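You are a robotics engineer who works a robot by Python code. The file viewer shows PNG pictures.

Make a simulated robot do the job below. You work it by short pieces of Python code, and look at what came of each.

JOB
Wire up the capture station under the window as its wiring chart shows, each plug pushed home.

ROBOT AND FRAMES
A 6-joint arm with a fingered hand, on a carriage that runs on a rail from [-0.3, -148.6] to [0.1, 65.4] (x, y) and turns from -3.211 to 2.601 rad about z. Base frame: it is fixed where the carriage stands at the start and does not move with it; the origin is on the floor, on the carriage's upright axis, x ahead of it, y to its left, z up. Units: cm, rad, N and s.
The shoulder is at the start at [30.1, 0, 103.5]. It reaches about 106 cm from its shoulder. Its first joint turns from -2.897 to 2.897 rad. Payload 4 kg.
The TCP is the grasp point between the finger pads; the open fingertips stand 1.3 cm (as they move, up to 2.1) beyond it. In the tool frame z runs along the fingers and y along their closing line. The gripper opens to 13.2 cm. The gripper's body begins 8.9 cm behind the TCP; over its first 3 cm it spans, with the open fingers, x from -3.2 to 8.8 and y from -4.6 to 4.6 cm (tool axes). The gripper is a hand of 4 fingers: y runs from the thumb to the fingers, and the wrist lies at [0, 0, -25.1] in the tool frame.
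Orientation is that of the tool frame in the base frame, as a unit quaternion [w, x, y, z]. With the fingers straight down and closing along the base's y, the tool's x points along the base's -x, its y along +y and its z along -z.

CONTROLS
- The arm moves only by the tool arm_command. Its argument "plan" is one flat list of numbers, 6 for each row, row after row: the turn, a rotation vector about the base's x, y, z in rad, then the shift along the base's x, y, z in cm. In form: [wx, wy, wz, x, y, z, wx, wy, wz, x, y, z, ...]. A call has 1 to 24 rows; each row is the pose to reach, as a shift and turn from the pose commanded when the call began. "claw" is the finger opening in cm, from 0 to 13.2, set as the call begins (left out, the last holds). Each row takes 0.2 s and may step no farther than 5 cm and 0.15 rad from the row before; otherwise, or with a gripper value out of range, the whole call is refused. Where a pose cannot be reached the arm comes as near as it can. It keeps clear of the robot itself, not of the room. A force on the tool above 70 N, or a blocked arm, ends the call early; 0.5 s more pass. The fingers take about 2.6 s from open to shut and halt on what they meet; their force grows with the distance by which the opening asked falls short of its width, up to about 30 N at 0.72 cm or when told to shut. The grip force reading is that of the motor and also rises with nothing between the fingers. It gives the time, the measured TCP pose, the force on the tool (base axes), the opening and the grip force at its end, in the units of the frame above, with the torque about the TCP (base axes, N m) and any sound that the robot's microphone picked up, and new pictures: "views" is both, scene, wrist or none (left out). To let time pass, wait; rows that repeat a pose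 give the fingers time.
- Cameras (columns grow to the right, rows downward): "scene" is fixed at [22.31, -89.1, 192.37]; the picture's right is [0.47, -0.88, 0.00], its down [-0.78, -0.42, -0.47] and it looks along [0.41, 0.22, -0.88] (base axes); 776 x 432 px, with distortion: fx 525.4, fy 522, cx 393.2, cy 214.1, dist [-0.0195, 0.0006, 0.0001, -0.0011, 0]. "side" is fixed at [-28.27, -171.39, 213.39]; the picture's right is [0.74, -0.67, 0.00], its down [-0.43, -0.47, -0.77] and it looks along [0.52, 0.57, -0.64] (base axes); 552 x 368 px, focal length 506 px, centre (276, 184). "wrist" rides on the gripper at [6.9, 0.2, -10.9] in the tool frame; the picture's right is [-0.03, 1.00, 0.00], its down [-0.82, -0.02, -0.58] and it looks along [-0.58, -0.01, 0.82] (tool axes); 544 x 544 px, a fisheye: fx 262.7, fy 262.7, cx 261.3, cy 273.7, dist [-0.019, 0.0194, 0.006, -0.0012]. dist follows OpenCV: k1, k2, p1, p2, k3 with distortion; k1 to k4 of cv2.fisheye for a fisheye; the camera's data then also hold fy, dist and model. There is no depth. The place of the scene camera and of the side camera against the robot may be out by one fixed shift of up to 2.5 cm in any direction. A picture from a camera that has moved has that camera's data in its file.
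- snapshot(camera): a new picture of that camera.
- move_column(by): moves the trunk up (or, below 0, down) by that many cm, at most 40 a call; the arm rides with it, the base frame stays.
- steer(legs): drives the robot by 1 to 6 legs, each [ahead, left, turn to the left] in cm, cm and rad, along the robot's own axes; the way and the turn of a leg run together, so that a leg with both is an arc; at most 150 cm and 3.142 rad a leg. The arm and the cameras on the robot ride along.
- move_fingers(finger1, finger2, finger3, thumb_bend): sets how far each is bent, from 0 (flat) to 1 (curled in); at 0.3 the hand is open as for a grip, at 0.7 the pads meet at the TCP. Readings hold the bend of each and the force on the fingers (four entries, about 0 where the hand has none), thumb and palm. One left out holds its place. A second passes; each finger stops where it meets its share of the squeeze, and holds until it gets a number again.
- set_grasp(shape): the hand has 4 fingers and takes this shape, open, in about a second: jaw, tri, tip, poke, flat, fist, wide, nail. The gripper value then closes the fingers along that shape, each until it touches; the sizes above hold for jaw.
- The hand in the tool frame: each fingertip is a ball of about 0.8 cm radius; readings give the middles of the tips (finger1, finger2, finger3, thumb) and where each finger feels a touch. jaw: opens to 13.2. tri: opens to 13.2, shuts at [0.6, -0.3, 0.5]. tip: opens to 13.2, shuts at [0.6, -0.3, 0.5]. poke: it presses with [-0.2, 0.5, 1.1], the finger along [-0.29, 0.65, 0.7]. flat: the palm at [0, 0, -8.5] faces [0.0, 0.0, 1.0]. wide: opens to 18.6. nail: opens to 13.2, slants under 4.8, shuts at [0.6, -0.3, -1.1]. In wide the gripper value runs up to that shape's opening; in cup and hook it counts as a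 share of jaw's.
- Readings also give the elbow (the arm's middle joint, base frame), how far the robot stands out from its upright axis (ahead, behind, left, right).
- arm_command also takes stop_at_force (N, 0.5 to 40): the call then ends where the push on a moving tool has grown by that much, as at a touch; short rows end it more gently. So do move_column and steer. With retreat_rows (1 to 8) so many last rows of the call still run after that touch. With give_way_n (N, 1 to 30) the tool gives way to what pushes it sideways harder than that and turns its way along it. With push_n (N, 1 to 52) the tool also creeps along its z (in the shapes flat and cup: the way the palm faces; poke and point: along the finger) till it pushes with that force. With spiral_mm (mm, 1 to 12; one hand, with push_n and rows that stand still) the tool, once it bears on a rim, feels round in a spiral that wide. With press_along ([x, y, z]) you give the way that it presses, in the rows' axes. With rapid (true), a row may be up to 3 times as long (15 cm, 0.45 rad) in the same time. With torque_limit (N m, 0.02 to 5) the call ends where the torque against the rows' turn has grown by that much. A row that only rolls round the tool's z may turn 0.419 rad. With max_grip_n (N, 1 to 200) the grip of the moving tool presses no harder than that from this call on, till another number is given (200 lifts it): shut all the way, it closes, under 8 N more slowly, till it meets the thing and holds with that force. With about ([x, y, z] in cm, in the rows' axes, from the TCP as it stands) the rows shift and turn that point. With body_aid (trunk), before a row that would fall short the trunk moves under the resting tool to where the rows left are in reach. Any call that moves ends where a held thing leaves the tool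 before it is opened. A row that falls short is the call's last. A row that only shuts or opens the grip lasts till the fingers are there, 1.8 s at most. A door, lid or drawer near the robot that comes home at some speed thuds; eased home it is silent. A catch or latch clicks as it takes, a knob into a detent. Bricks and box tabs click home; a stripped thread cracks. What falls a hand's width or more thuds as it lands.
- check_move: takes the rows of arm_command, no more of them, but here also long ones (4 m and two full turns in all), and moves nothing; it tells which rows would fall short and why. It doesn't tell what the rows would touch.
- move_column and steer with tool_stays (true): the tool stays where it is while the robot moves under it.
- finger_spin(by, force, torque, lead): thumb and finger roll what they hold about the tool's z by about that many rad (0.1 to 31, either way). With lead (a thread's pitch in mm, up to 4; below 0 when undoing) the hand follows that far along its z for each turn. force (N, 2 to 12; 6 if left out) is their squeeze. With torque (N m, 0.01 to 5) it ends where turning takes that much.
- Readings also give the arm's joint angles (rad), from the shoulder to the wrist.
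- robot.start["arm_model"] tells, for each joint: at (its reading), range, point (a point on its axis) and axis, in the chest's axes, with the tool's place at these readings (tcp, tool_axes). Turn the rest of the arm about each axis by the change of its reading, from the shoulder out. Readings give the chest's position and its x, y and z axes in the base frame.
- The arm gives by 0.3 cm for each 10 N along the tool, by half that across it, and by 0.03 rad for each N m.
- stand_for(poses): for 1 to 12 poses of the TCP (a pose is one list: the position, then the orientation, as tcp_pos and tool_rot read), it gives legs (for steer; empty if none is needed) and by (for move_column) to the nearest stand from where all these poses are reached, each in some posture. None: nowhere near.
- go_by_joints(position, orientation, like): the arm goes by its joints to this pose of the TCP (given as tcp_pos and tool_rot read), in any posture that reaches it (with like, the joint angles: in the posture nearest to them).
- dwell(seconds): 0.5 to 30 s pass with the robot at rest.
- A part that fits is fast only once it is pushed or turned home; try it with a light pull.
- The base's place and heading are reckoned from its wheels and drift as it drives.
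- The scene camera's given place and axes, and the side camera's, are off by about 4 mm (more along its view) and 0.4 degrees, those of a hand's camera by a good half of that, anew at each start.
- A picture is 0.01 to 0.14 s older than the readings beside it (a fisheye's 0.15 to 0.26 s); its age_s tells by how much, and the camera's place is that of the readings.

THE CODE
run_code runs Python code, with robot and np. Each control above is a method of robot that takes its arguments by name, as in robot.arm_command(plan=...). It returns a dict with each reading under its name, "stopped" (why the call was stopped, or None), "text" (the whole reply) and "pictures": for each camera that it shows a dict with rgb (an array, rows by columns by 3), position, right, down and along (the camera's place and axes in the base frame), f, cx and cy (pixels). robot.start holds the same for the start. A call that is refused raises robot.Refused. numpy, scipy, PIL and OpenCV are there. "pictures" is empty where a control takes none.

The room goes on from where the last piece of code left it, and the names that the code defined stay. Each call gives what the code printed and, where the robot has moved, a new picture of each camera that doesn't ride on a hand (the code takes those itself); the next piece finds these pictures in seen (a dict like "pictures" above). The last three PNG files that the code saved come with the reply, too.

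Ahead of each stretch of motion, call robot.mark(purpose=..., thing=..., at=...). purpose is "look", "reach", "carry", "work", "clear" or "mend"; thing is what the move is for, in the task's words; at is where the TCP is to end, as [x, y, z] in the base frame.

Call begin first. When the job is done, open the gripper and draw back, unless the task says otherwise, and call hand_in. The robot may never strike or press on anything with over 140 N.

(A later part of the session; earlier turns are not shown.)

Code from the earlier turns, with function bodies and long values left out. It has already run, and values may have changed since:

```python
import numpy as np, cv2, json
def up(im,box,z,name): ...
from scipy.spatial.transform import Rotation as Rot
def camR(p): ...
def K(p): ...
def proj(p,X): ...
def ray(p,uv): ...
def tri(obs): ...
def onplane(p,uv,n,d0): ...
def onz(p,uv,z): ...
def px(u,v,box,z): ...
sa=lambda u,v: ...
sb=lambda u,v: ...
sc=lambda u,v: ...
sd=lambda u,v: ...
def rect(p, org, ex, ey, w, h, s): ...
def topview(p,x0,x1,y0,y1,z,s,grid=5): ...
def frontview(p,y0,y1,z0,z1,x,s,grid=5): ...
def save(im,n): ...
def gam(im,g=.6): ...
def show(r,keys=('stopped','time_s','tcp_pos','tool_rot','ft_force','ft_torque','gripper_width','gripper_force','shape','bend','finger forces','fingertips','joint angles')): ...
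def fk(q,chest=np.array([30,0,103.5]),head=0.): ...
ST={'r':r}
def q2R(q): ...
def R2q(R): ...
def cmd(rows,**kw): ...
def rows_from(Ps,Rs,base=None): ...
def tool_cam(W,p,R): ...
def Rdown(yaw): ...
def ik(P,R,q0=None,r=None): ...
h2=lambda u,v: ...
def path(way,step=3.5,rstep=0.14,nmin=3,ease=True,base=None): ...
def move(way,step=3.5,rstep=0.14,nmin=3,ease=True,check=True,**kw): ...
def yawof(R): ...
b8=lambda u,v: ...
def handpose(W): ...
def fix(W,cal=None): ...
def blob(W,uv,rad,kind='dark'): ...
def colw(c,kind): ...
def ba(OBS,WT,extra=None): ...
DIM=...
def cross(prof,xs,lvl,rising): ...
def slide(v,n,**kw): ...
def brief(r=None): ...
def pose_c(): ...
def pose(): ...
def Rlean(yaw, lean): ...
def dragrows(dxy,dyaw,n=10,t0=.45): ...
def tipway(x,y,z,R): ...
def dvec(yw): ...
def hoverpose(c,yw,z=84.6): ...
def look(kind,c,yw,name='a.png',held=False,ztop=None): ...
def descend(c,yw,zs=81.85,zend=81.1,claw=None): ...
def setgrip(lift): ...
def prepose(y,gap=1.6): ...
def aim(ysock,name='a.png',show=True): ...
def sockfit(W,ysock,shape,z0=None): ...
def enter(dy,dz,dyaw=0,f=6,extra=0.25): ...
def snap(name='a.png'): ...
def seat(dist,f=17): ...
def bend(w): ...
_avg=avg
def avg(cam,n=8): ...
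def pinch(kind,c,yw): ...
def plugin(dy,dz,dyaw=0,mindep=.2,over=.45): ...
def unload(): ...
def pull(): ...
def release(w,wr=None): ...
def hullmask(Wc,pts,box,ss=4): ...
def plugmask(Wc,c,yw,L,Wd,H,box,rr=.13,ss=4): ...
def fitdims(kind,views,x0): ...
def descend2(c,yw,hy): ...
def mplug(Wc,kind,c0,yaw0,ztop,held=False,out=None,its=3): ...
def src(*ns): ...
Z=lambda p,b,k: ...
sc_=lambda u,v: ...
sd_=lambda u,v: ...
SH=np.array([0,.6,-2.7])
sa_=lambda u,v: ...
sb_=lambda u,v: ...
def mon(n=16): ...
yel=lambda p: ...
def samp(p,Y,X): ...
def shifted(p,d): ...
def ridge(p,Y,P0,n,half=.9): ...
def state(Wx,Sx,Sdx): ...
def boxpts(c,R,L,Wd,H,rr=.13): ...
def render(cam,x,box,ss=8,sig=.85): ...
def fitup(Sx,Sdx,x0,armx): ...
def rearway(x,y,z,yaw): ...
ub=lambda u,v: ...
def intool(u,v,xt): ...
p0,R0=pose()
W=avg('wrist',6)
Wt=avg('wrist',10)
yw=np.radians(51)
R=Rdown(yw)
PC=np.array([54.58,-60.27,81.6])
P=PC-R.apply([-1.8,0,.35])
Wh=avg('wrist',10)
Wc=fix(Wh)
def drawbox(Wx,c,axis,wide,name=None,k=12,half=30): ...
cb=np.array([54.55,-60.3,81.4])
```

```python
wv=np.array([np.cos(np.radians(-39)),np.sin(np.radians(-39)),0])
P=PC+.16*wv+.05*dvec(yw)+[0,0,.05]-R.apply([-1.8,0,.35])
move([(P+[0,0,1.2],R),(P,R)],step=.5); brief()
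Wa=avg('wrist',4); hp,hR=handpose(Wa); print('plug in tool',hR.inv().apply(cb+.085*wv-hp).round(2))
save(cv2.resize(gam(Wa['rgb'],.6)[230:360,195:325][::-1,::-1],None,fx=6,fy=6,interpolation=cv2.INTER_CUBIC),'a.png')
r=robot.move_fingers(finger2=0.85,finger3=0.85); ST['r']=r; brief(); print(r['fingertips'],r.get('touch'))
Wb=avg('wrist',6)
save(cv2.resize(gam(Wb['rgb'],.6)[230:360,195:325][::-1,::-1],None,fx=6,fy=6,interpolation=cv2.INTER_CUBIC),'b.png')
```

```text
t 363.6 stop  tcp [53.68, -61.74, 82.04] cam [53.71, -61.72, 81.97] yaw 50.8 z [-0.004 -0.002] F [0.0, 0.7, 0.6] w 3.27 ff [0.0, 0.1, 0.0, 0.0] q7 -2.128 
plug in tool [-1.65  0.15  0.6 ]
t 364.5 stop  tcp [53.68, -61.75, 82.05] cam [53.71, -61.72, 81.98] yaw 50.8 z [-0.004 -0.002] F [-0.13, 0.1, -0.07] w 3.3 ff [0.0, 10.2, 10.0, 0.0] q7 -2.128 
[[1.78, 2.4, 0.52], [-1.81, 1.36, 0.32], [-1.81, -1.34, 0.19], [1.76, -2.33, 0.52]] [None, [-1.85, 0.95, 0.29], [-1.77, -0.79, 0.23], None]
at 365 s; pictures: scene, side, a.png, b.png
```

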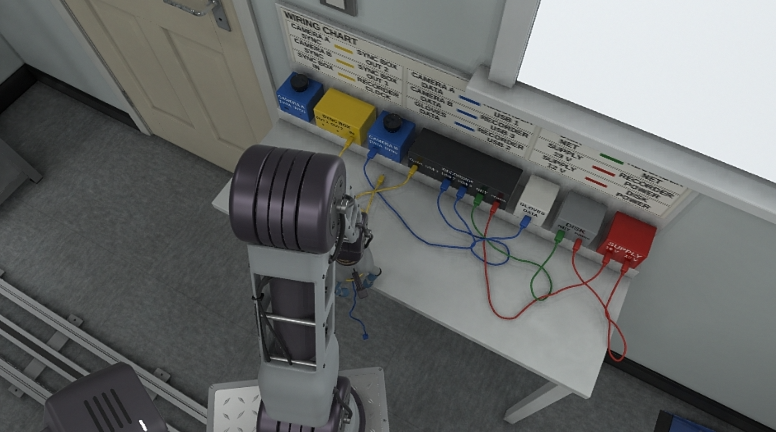

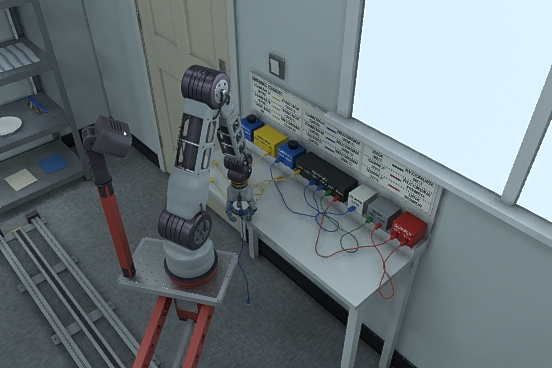

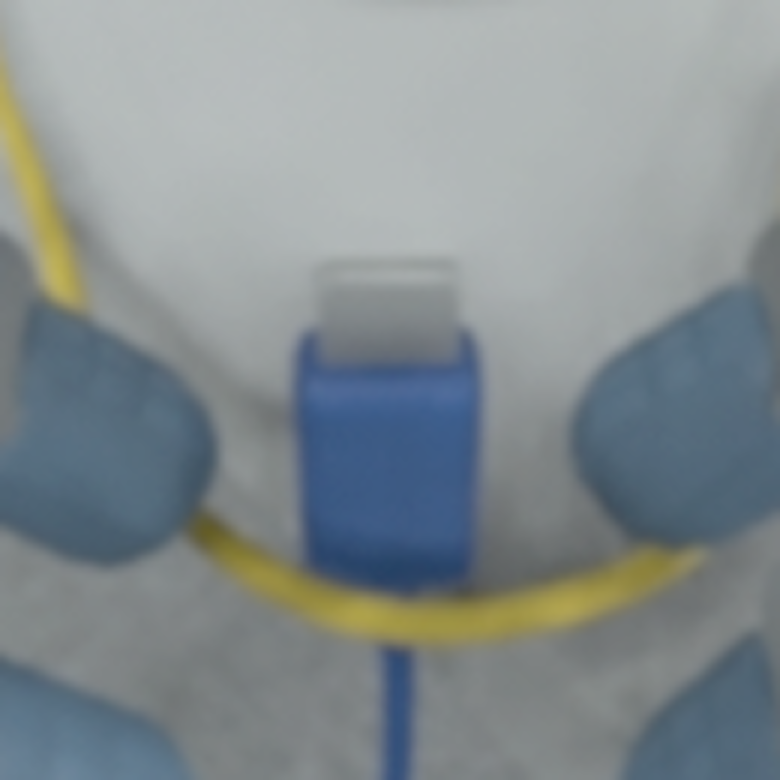

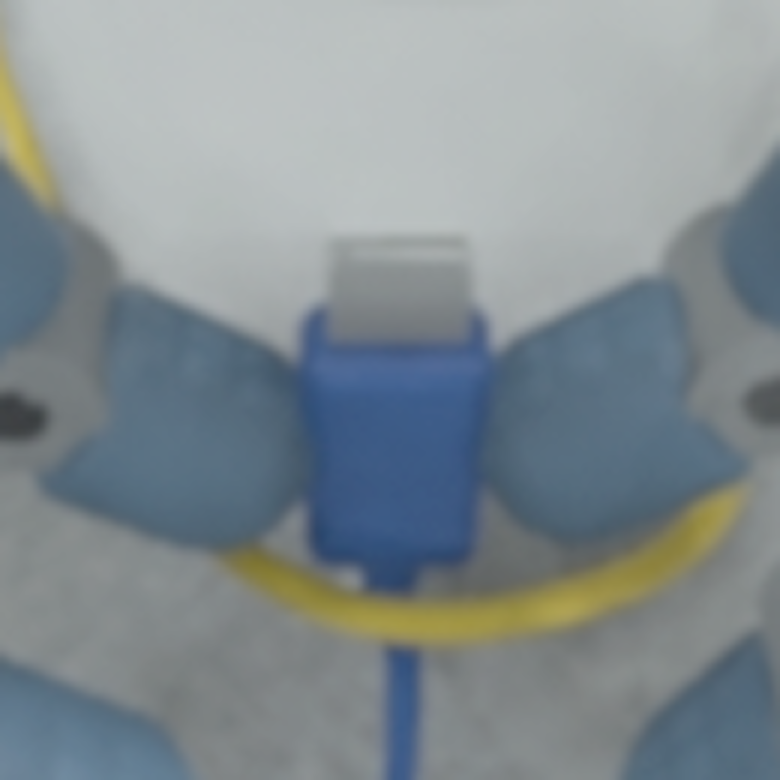

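```python
S=_avg('scene',10)
save(gam(topview(shifted(S,SH),52,88,-92,-48,80.3,26,1),.75),'a.png')
save(gam(topview(fix(Wt),52,88,-92,-48,80.3,26,1),.75),'b.png')
```

```text
at 365 s; pictures: a.png, b.png
```

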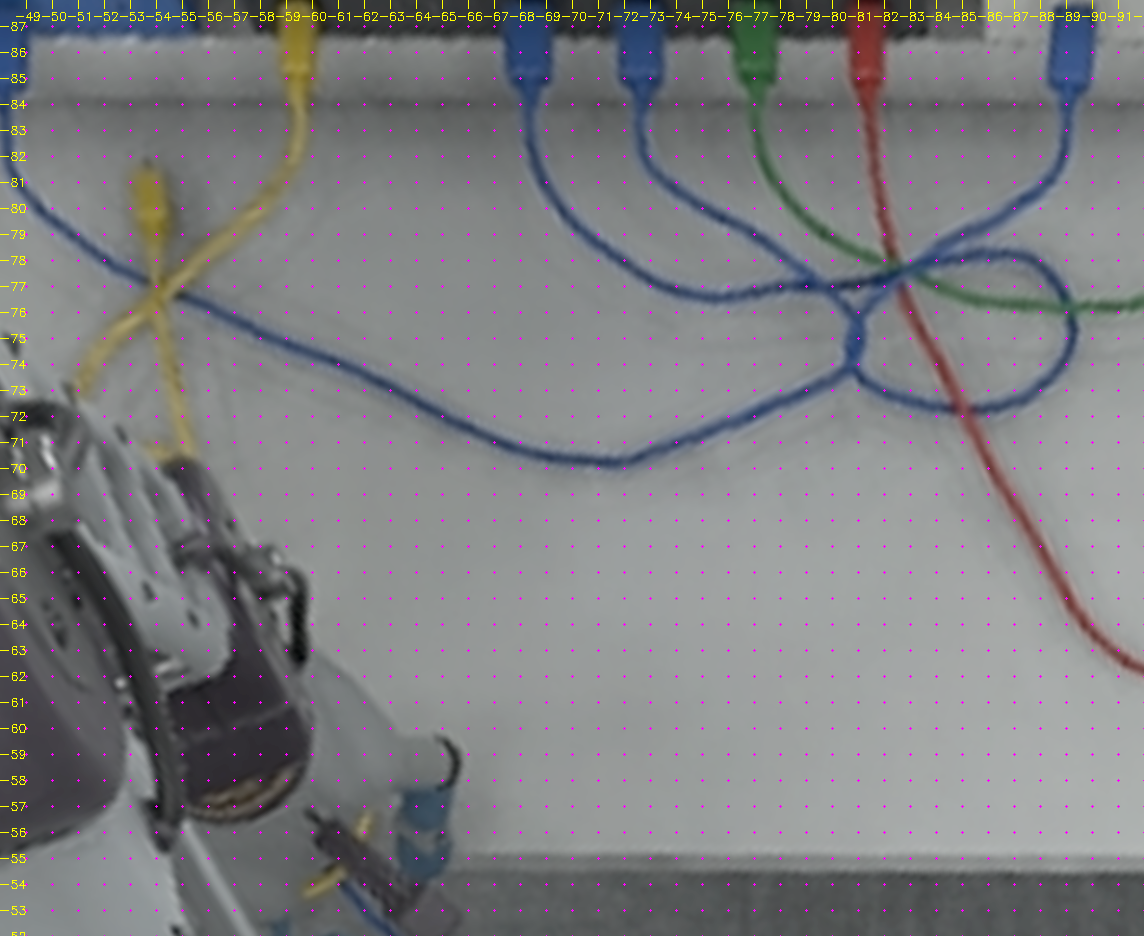

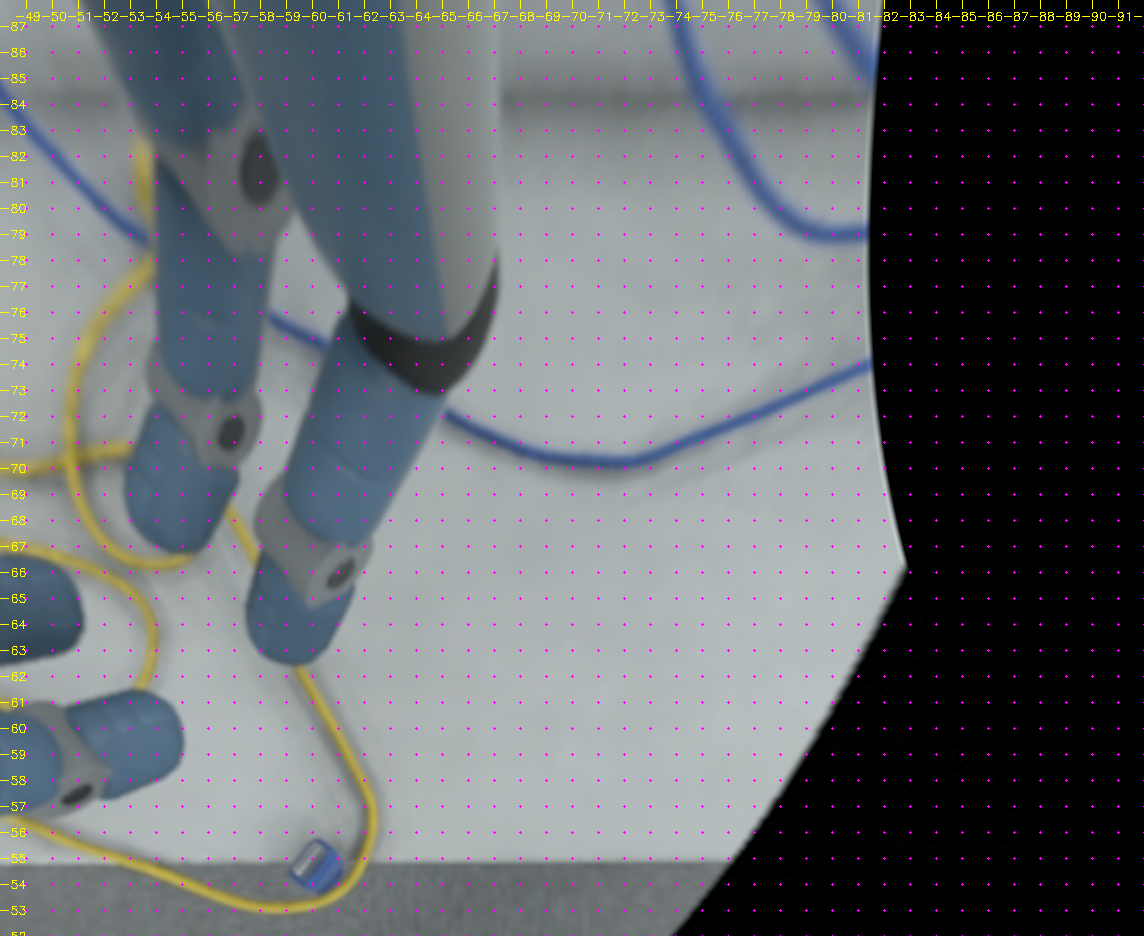

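```python
p0,R0=pose()
robot.mark(purpose='mend',thing='haul the blue cable back onto the table',at=[76,-65,81.5])
move([(p0+[.5,.1,2.3],R0),(np.array([60,-62,86]),Rdown(np.radians(18))),(np.array([68,-63.6,86.2]),Rdown(np.radians(-8))),(np.array([73.4,-64.6,85.0]),Rdown(np.radians(-10)))],step=1.3); brief()
W=avg('wrist',5)
save(cv2.resize(gam(W['rgb'],.75)[::-1,::-1],None,fx=1.7,fy=1.7,interpolation=cv2.INTER_CUBIC),'c.png')
save(cv2.resize(gam(W['rgb'],.6)[230:360,195:325][::-1,::-1],None,fx=6,fy=6,interpolation=cv2.INTER_CUBIC),'b.png')
```

```text
t 369.2 stop  tcp [73.41, -64.64, 85.0] cam [73.51, -64.55, 85.06] yaw -9.6 z [ 0.001 -0.008] F [-0.9, -1.0, 0.5] w 3.3 ff [0.1, 10.2, 10.2, 0.0] q7 -1.248
at 370 s; pictures: scene, side, c.png, b.png
```

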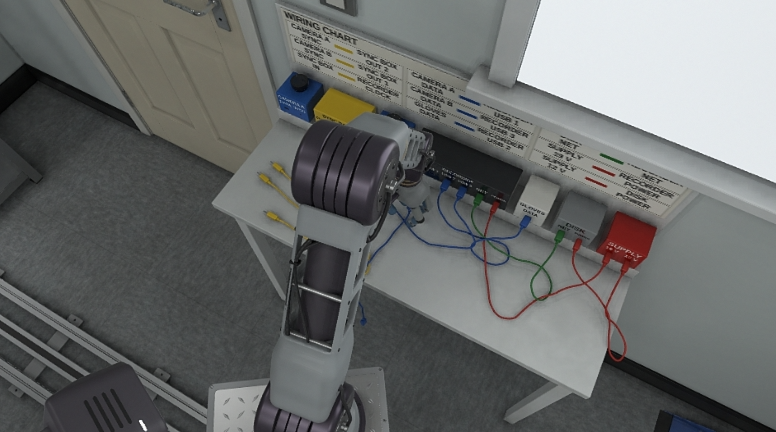

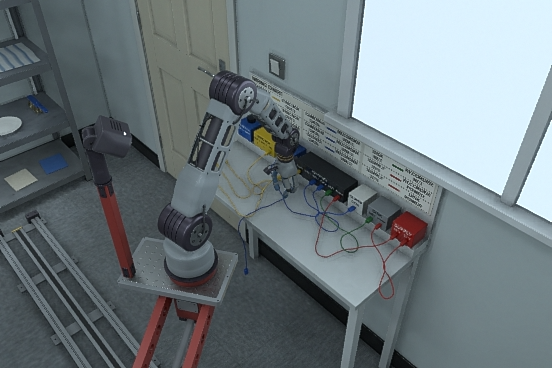

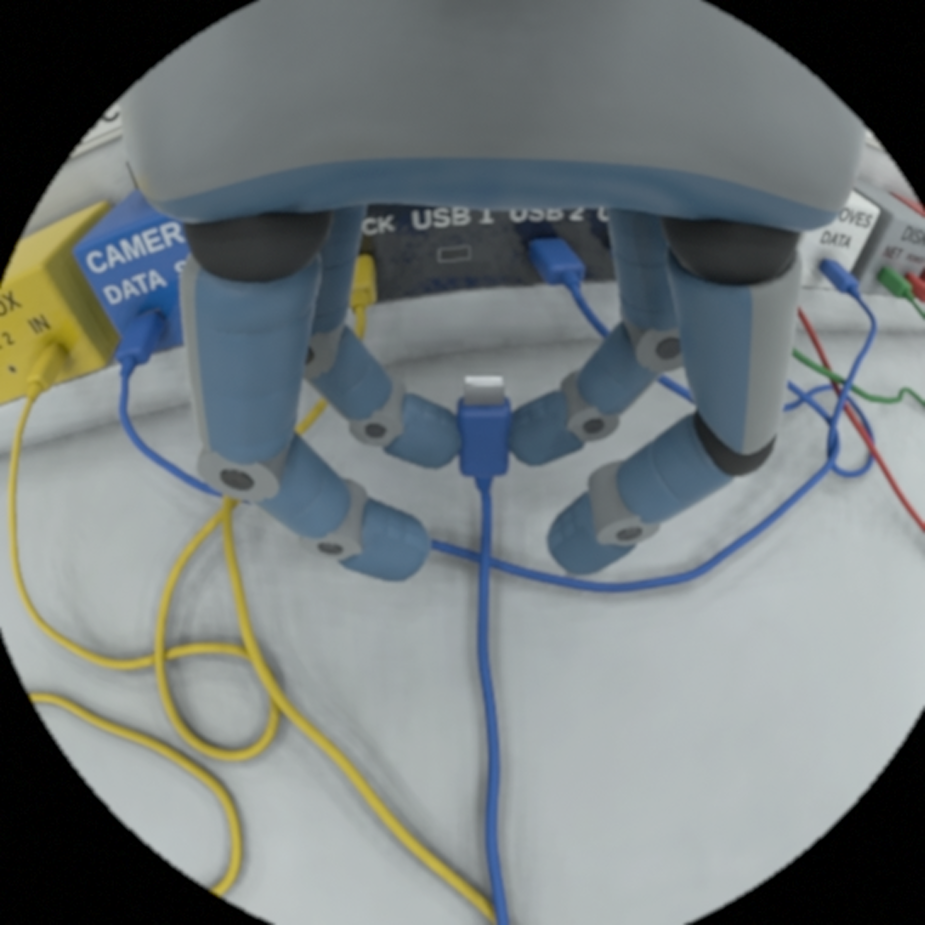

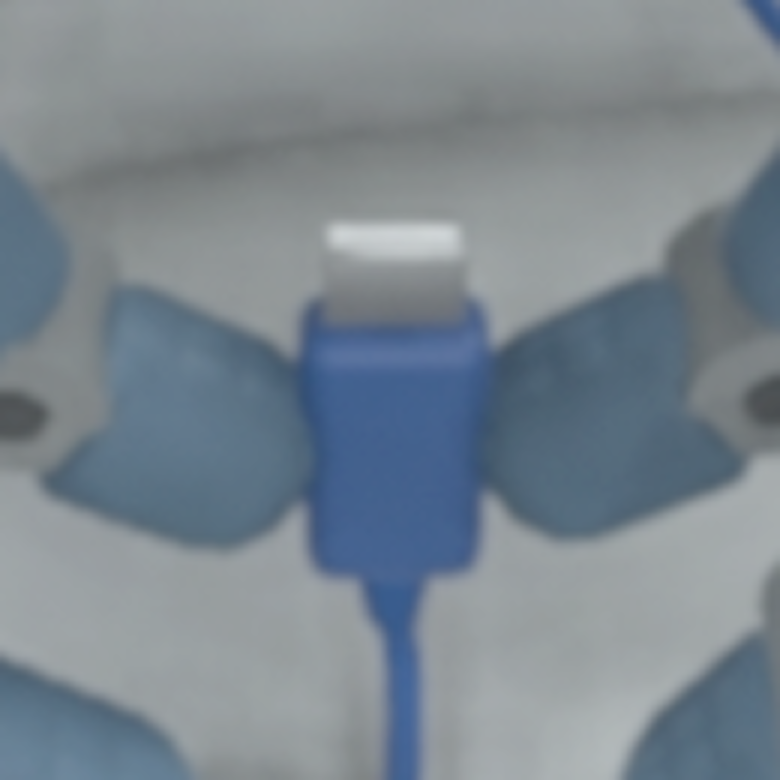

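```python
R=Rdown(np.radians(-10))
move([(np.array([74.0,-64.7,83.0]),R),(np.array([75.2,-64.9,82.15]),R),(np.array([76.3,-65.1,81.52]),R)],step=.42,stop_at_force=4); brief(); print(ST['r'].get('touch'))
W=avg('wrist',5)
save(cv2.resize(gam(W['rgb'],.75)[::-1,::-1],None,fx=1.7,fy=1.7,interpolation=cv2.INTER_CUBIC),'c.png')
save(cv2.resize(gam(W['rgb'],.6)[230:360,195:325][::-1,::-1],None,fx=6,fy=6,interpolation=cv2.INTER_CUBIC),'b.png')
```

```text
t 373.6 stop  tcp [76.06, -65.01, 81.59] cam [76.28, -64.99, 81.53] yaw -9.9 z [0. 0.] F [-2.6, 1.1, 0.8] w 3.31 ff [0.1, 8.8, 9.0, 0.1] q7 -1.271 
[None, [-1.77, 0.99, 0.25], [-1.86, -0.67, 0.1], None]
at 375 s; pictures: scene, side, c.png, b.png
```

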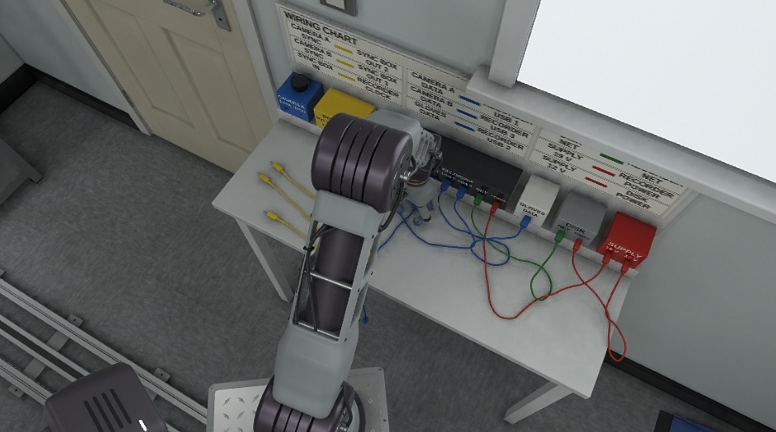

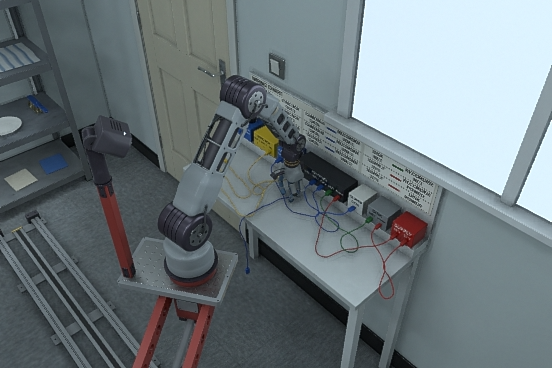

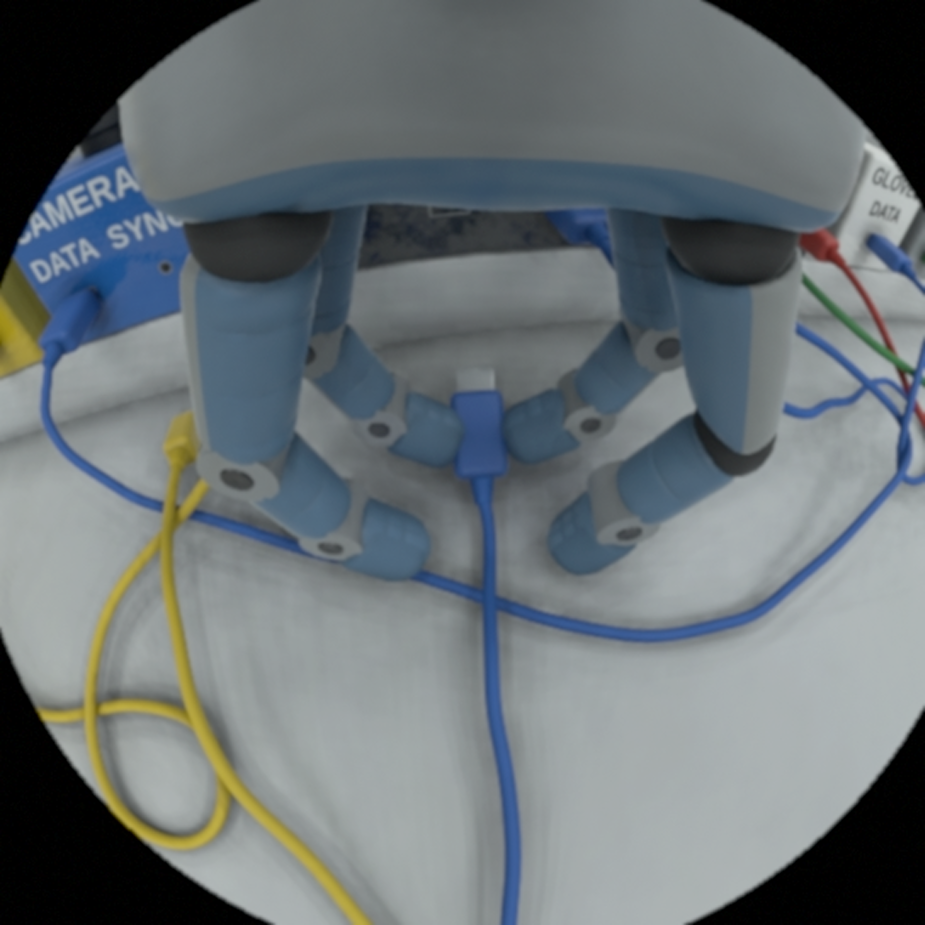

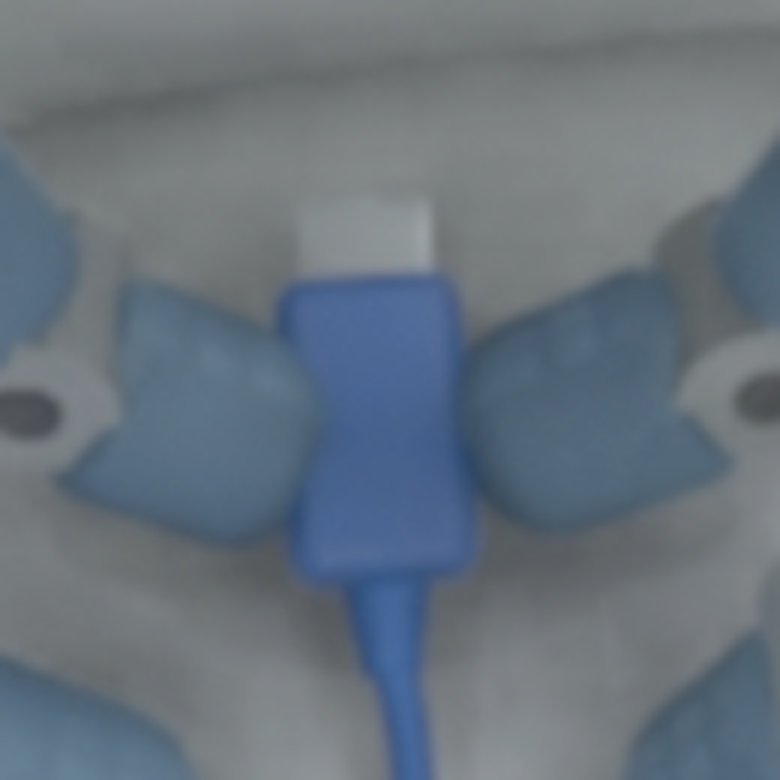

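```python
r=robot.move_fingers(finger1=bend(1.15),thumb_bend=bend(1.15),finger2=bend(2.5),finger3=bend(2.5)); ST['r']=r; brief(); print(r['fingertips'])
p0,R0=pose(); c=p0+R0.apply([-1.8,0,0]); yw=yawof(R0)
Wh,c,yw=look('blue',c,yw,held=True); hp,hR=handpose(Wh); print('in tool',hR.inv().apply(c-hp).round(2))
```

```text
t 378.0 stop  tcp [76.15, -65.04, 81.75] cam [76.23, -65.1, 81.6] yaw -10.0 z [0.002 0.002] F [-1.71, 1.45, 2.48] w 1.7 ff [0.0, 0.1, 0.0, 0.0] q7 -1.272 
[[1.79, 1.73, 0.66], [-1.83, 2.08, 0.44], [-1.78, -2.09, 0.53], [1.75, -1.49, 0.49]]
plug [ 78.77 -66.15  80.88] yaw -35.3 w [1.2, 1.37]
in tool [-2.73 -0.62  0.8 ]
at 378 s; pictures: scene, side, a.png
```

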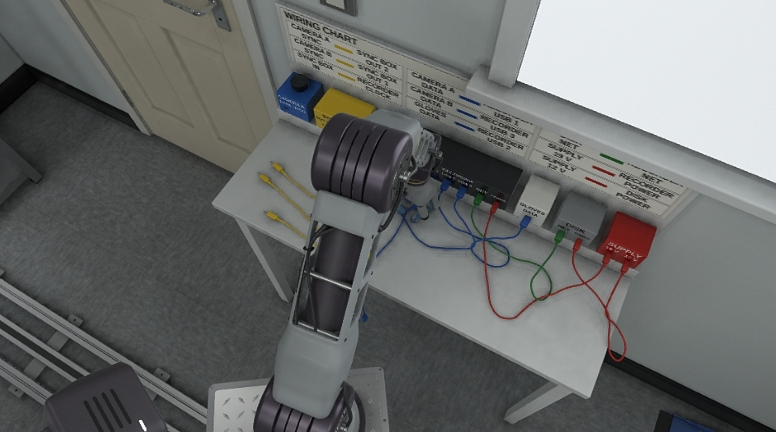

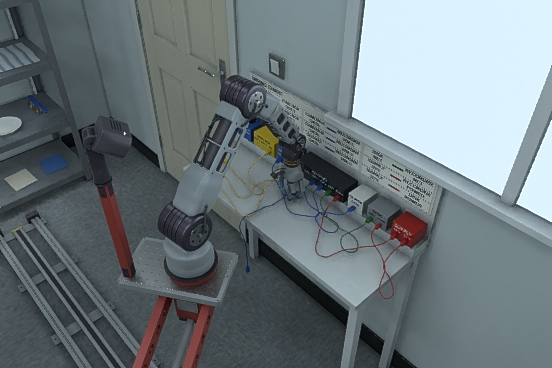

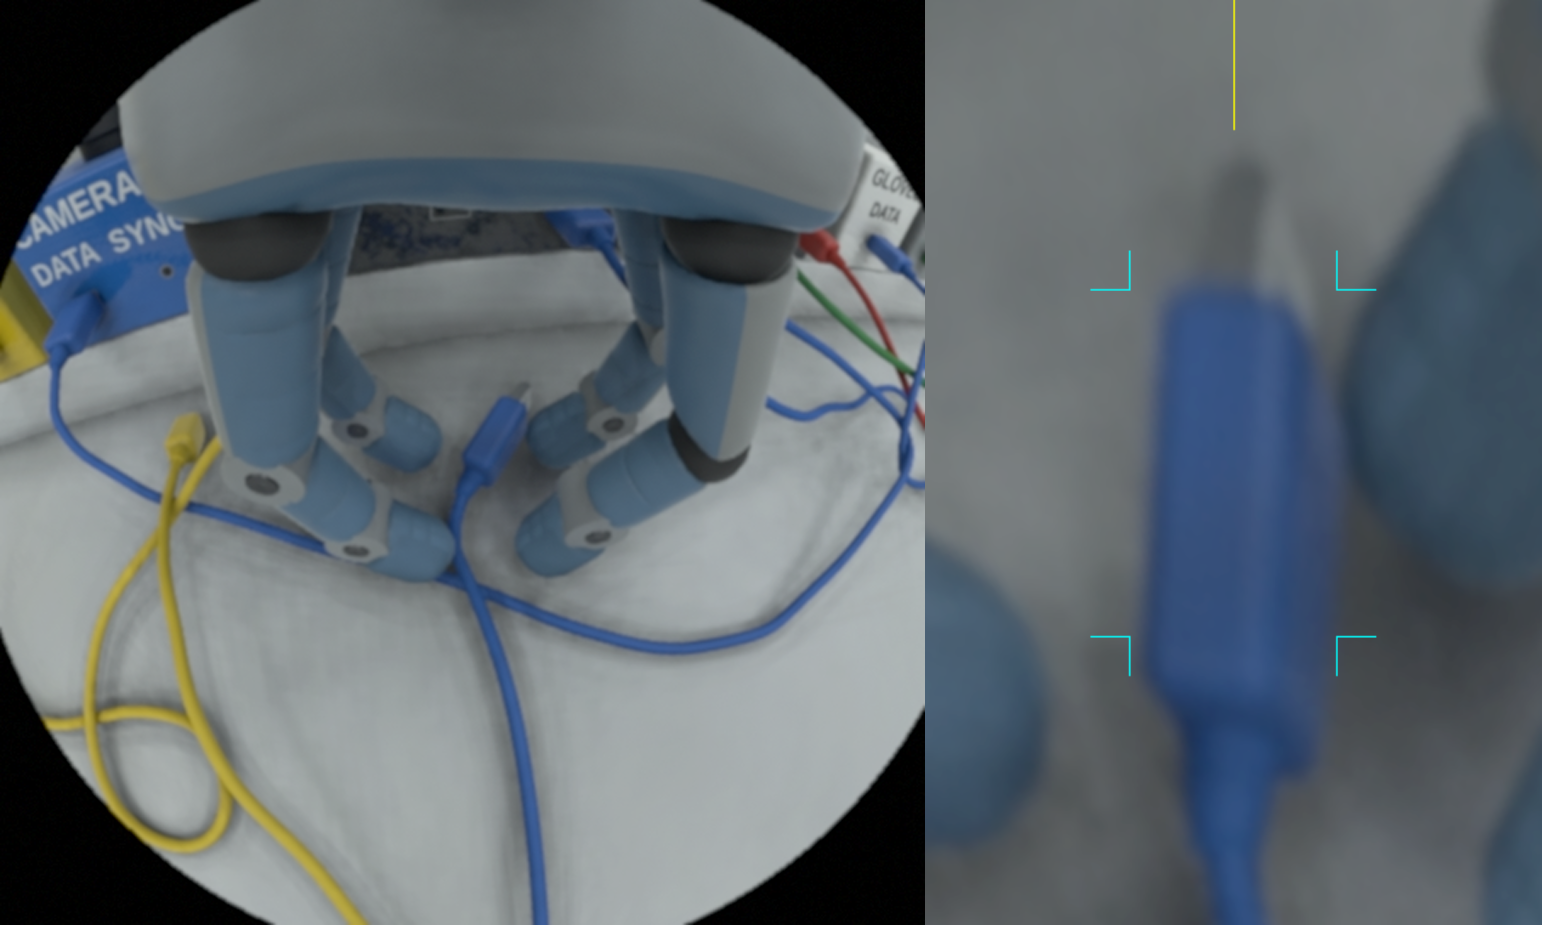

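```python
def drawplug(Wx,c,yaw,roll,pitch=0,k=8,half=55,kind='blue'):
    Wc=fix(Wx); R=Rot.from_euler('ZYX',[yaw,-pitch,roll]); a,w,t=R.apply(np.eye(3)); D=DIM[kind]; c=np.array(c,float)
    u0,v0=proj(Wc,c)[0].round().astype(int); im=cv2.resize(gam(Wx['rgb'],.6)[v0-half:v0+half,u0-half:u0+half],None,fx=k,fy=k,interpolation=cv2.INTER_CUBIC)
    for cc,(l,ww,hh),col in((c,(D['L'],D['W'],D['H']),(255,0,255)),(c+(D['L']+D['pin'])/2*a,(D['pin'],)+((1.22,.46) if kind=='blue' else (.3,.3)),(0,255,255))):
        V={(i,j,m):cc+i*l/2*a+j*ww/2*w+m*hh/2*t for i in(-1,1) for j in(-1,1) for m in(-1,1)}
        for p in V:
            for ax in range(3):
                if p[ax]<0:
                    q=list(p); q[ax]=1; uv=(proj(Wc,[V[p],V[tuple(q)]])-[u0-half,v0-half]+.5)*k
                    cv2.line(im,tuple(uv[0].astype(int)),tuple(uv[1].astype(int)),col,1)
    return im[::-1,::-1]
c2,yw2,ws=mplug(fix(Wh),'blue',c-[.6,-.2,0],yw,81.62,held=True); print(c2,np.degrees(yw2),ws, hR.inv().apply(c2-hp))
save(np.hstack([drawplug(Wh,[78.0,-65.75,80.81],np.radians(-34),np.radians(90)),drawplug(Wh,[78.05,-65.75,80.85],np.radians(-34),np.radians(80))]),'a.png')
```

```text
[ 78.11125516 -65.92639667  81.62      ] -34.93934999629105 (np.float64(1.07), np.float64(1.29)) [-2.03852622 -0.51126035  0.06043775]
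at 378 s; pictures: a.png
```

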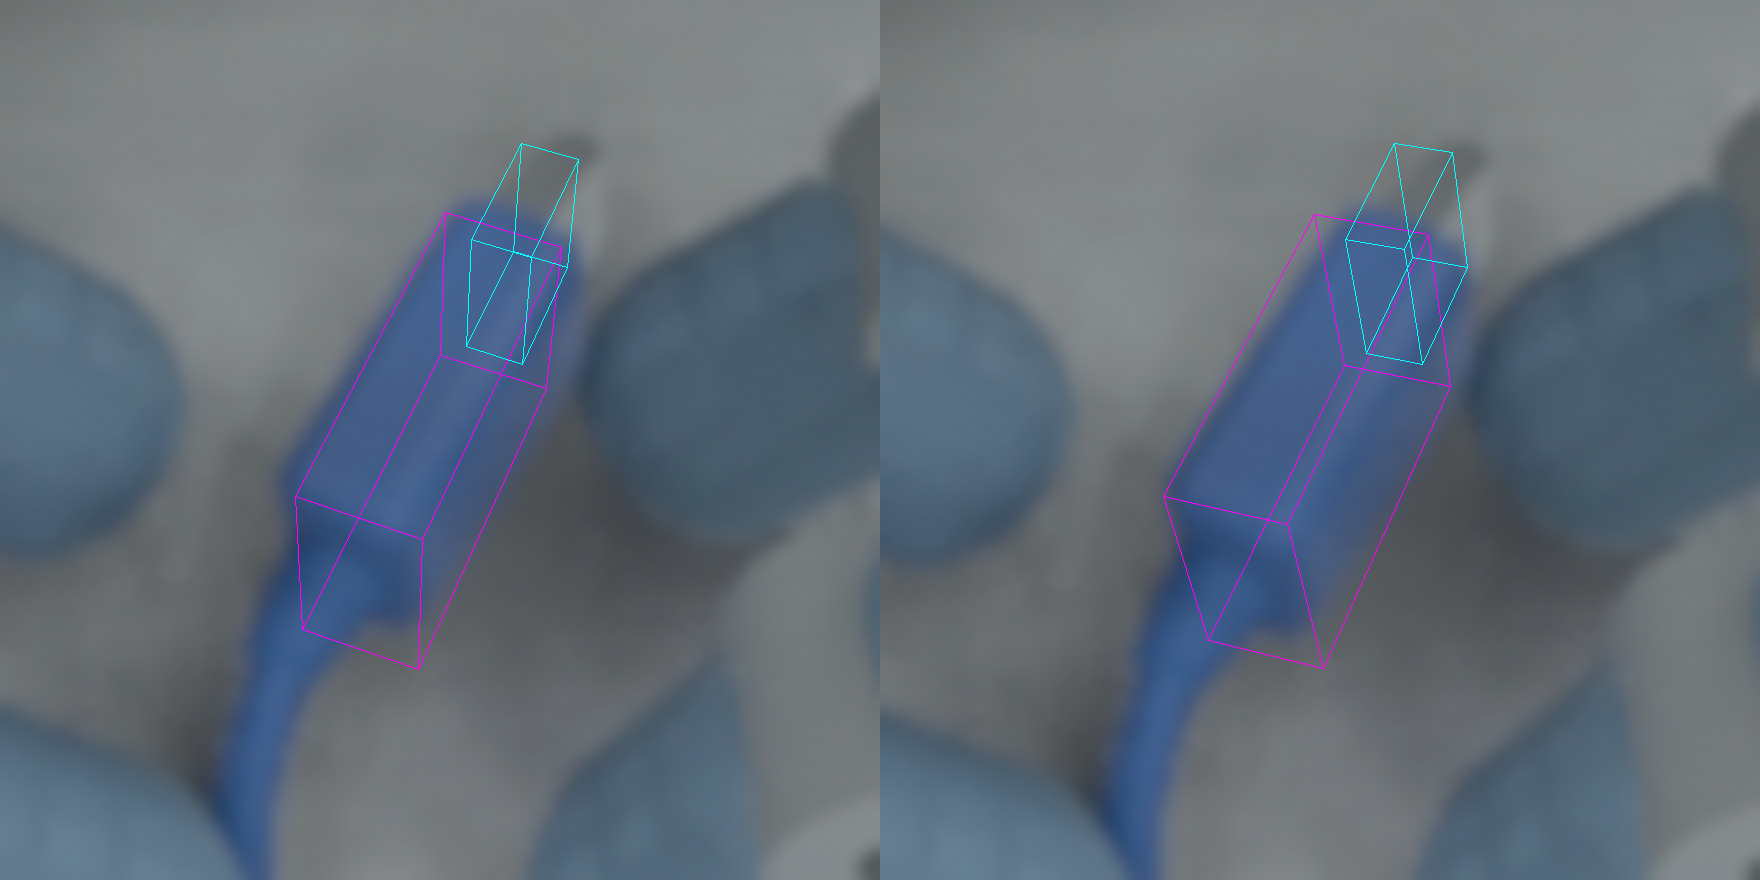

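```python
p0,R0=pose(); nl=R0.apply([0,1,0]); fw=R0.apply([-1,0,0])
robot.mark(purpose='mend',thing='nudge the blue plug flat',at=(p0+1.7*nl+[0,0,.25]).round(1).tolist())
move([(p0+.2*nl+.1*fw+[0,0,.28],R0),(p0+1.75*nl+.2*fw+[0,0,.28],R0)],step=.3,stop_at_force=5); brief()
W=avg('wrist',5)
save(cv2.resize(gam(W['rgb'],.75)[::-1,::-1],None,fx=1.7,fy=1.7,interpolation=cv2.INTER_CUBIC),'c.png')
save(cv2.resize(gam(W['rgb'],.6)[200:360,180:340][::-1,::-1],None,fx=6,fy=6,interpolation=cv2.INTER_CUBIC),'b.png')
```

```text
t 380.0 stop  tcp [76.78, -63.42, 81.81] cam [76.76, -63.33, 81.87] yaw -10.1 z [ 0.004 -0.   ] F [-1.7, -2.0, -0.1] w 1.47 ff [0.0, 0.0, 0.2, 0.0] q7 -1.241
at 380 s; pictures: scene, side, c.png, b.png
```

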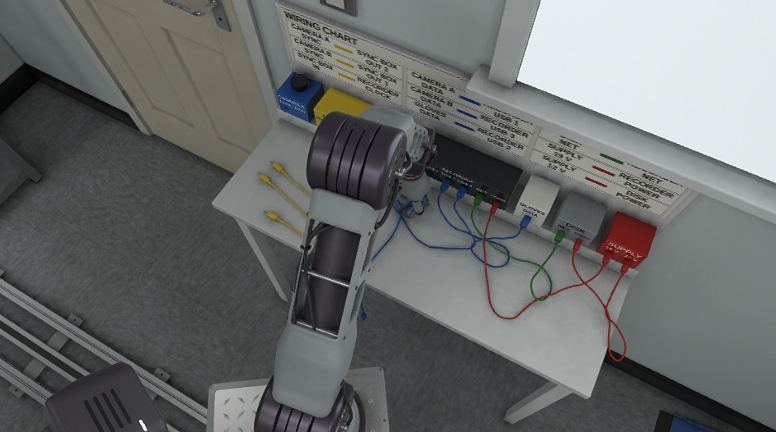

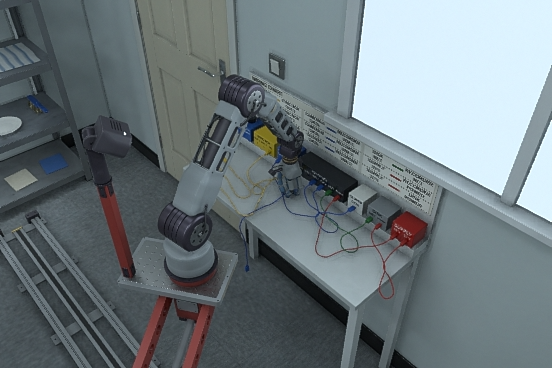

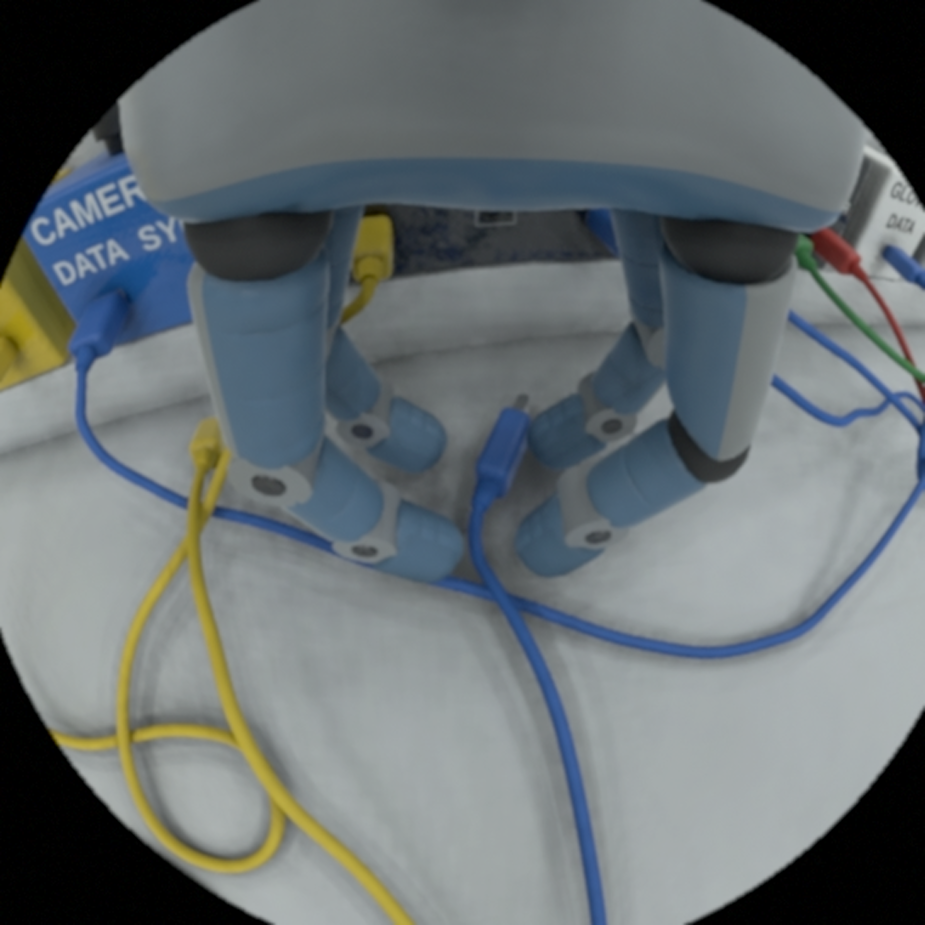

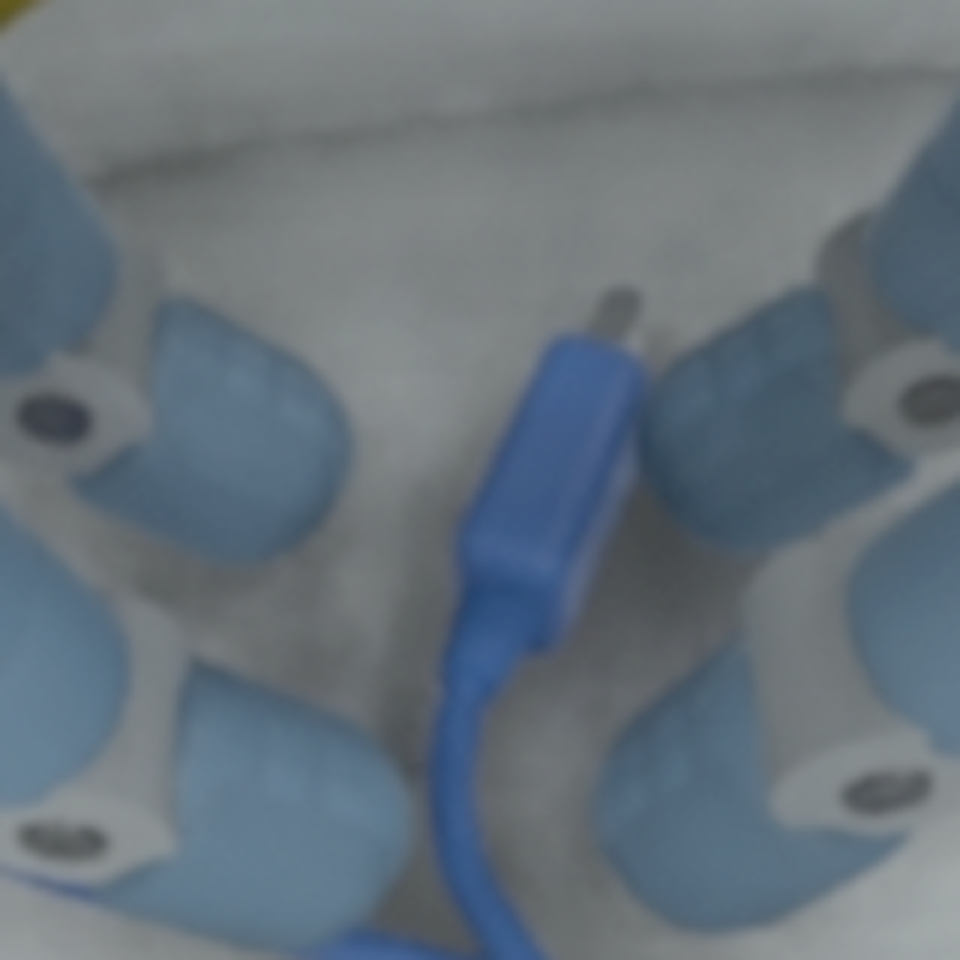

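```python
p0,R0=pose(); nl=R0.apply([0,1,0]); fw=R0.apply([-1,0,0])
robot.mark(purpose='mend',thing='pinch the blue plug to straighten its cord and lay it flat',at=(p0-.9*nl).round(1).tolist())
move([(p0-.9*nl-.15*fw+[0,0,-.24],R0)],step=.35); brief()
r=robot.move_fingers(finger2=0.85,finger3=0.85); ST['r']=r; brief(); print(r['fingertips'],r.get('touch'))
W=avg('wrist',5)
save(cv2.resize(gam(W['rgb'],.75)[::-1,::-1],None,fx=1.7,fy=1.7,interpolation=cv2.INTER_CUBIC),'c.png')
save(cv2.resize(gam(W['rgb'],.6)[200:360,180:340][::-1,::-1],None,fx=6,fy=6,interpolation=cv2.INTER_CUBIC),'b.png')
```

```text
t 381.1 stop  tcp [76.35, -64.23, 81.61] cam [76.29, -64.28, 81.5] yaw -10.0 z [ 0.004 -0.   ] F [0.0, 0.5, 0.0] w 1.47 ff [0.1, 0.0, 0.0, 0.1] q7 -1.253 
t 381.9 stop  tcp [76.37, -64.24, 81.61] cam [76.31, -64.29, 81.51] yaw -10.0 z [ 0.004 -0.002] F [-0.84, 0.78, -0.02] w 1.47 ff [0.1, 9.1, 9.1, 0.0] q7 -1.253 
[[1.76, 1.51, 0.61], [-1.82, 1.16, 0.2], [-1.84, -1.04, 0.17], [1.75, -1.49, 0.49]] [None, [-1.65, 0.58, 0.22], [-1.95, -0.7, 0.17], None]
at 382 s; pictures: scene, side, c.png, b.png
```

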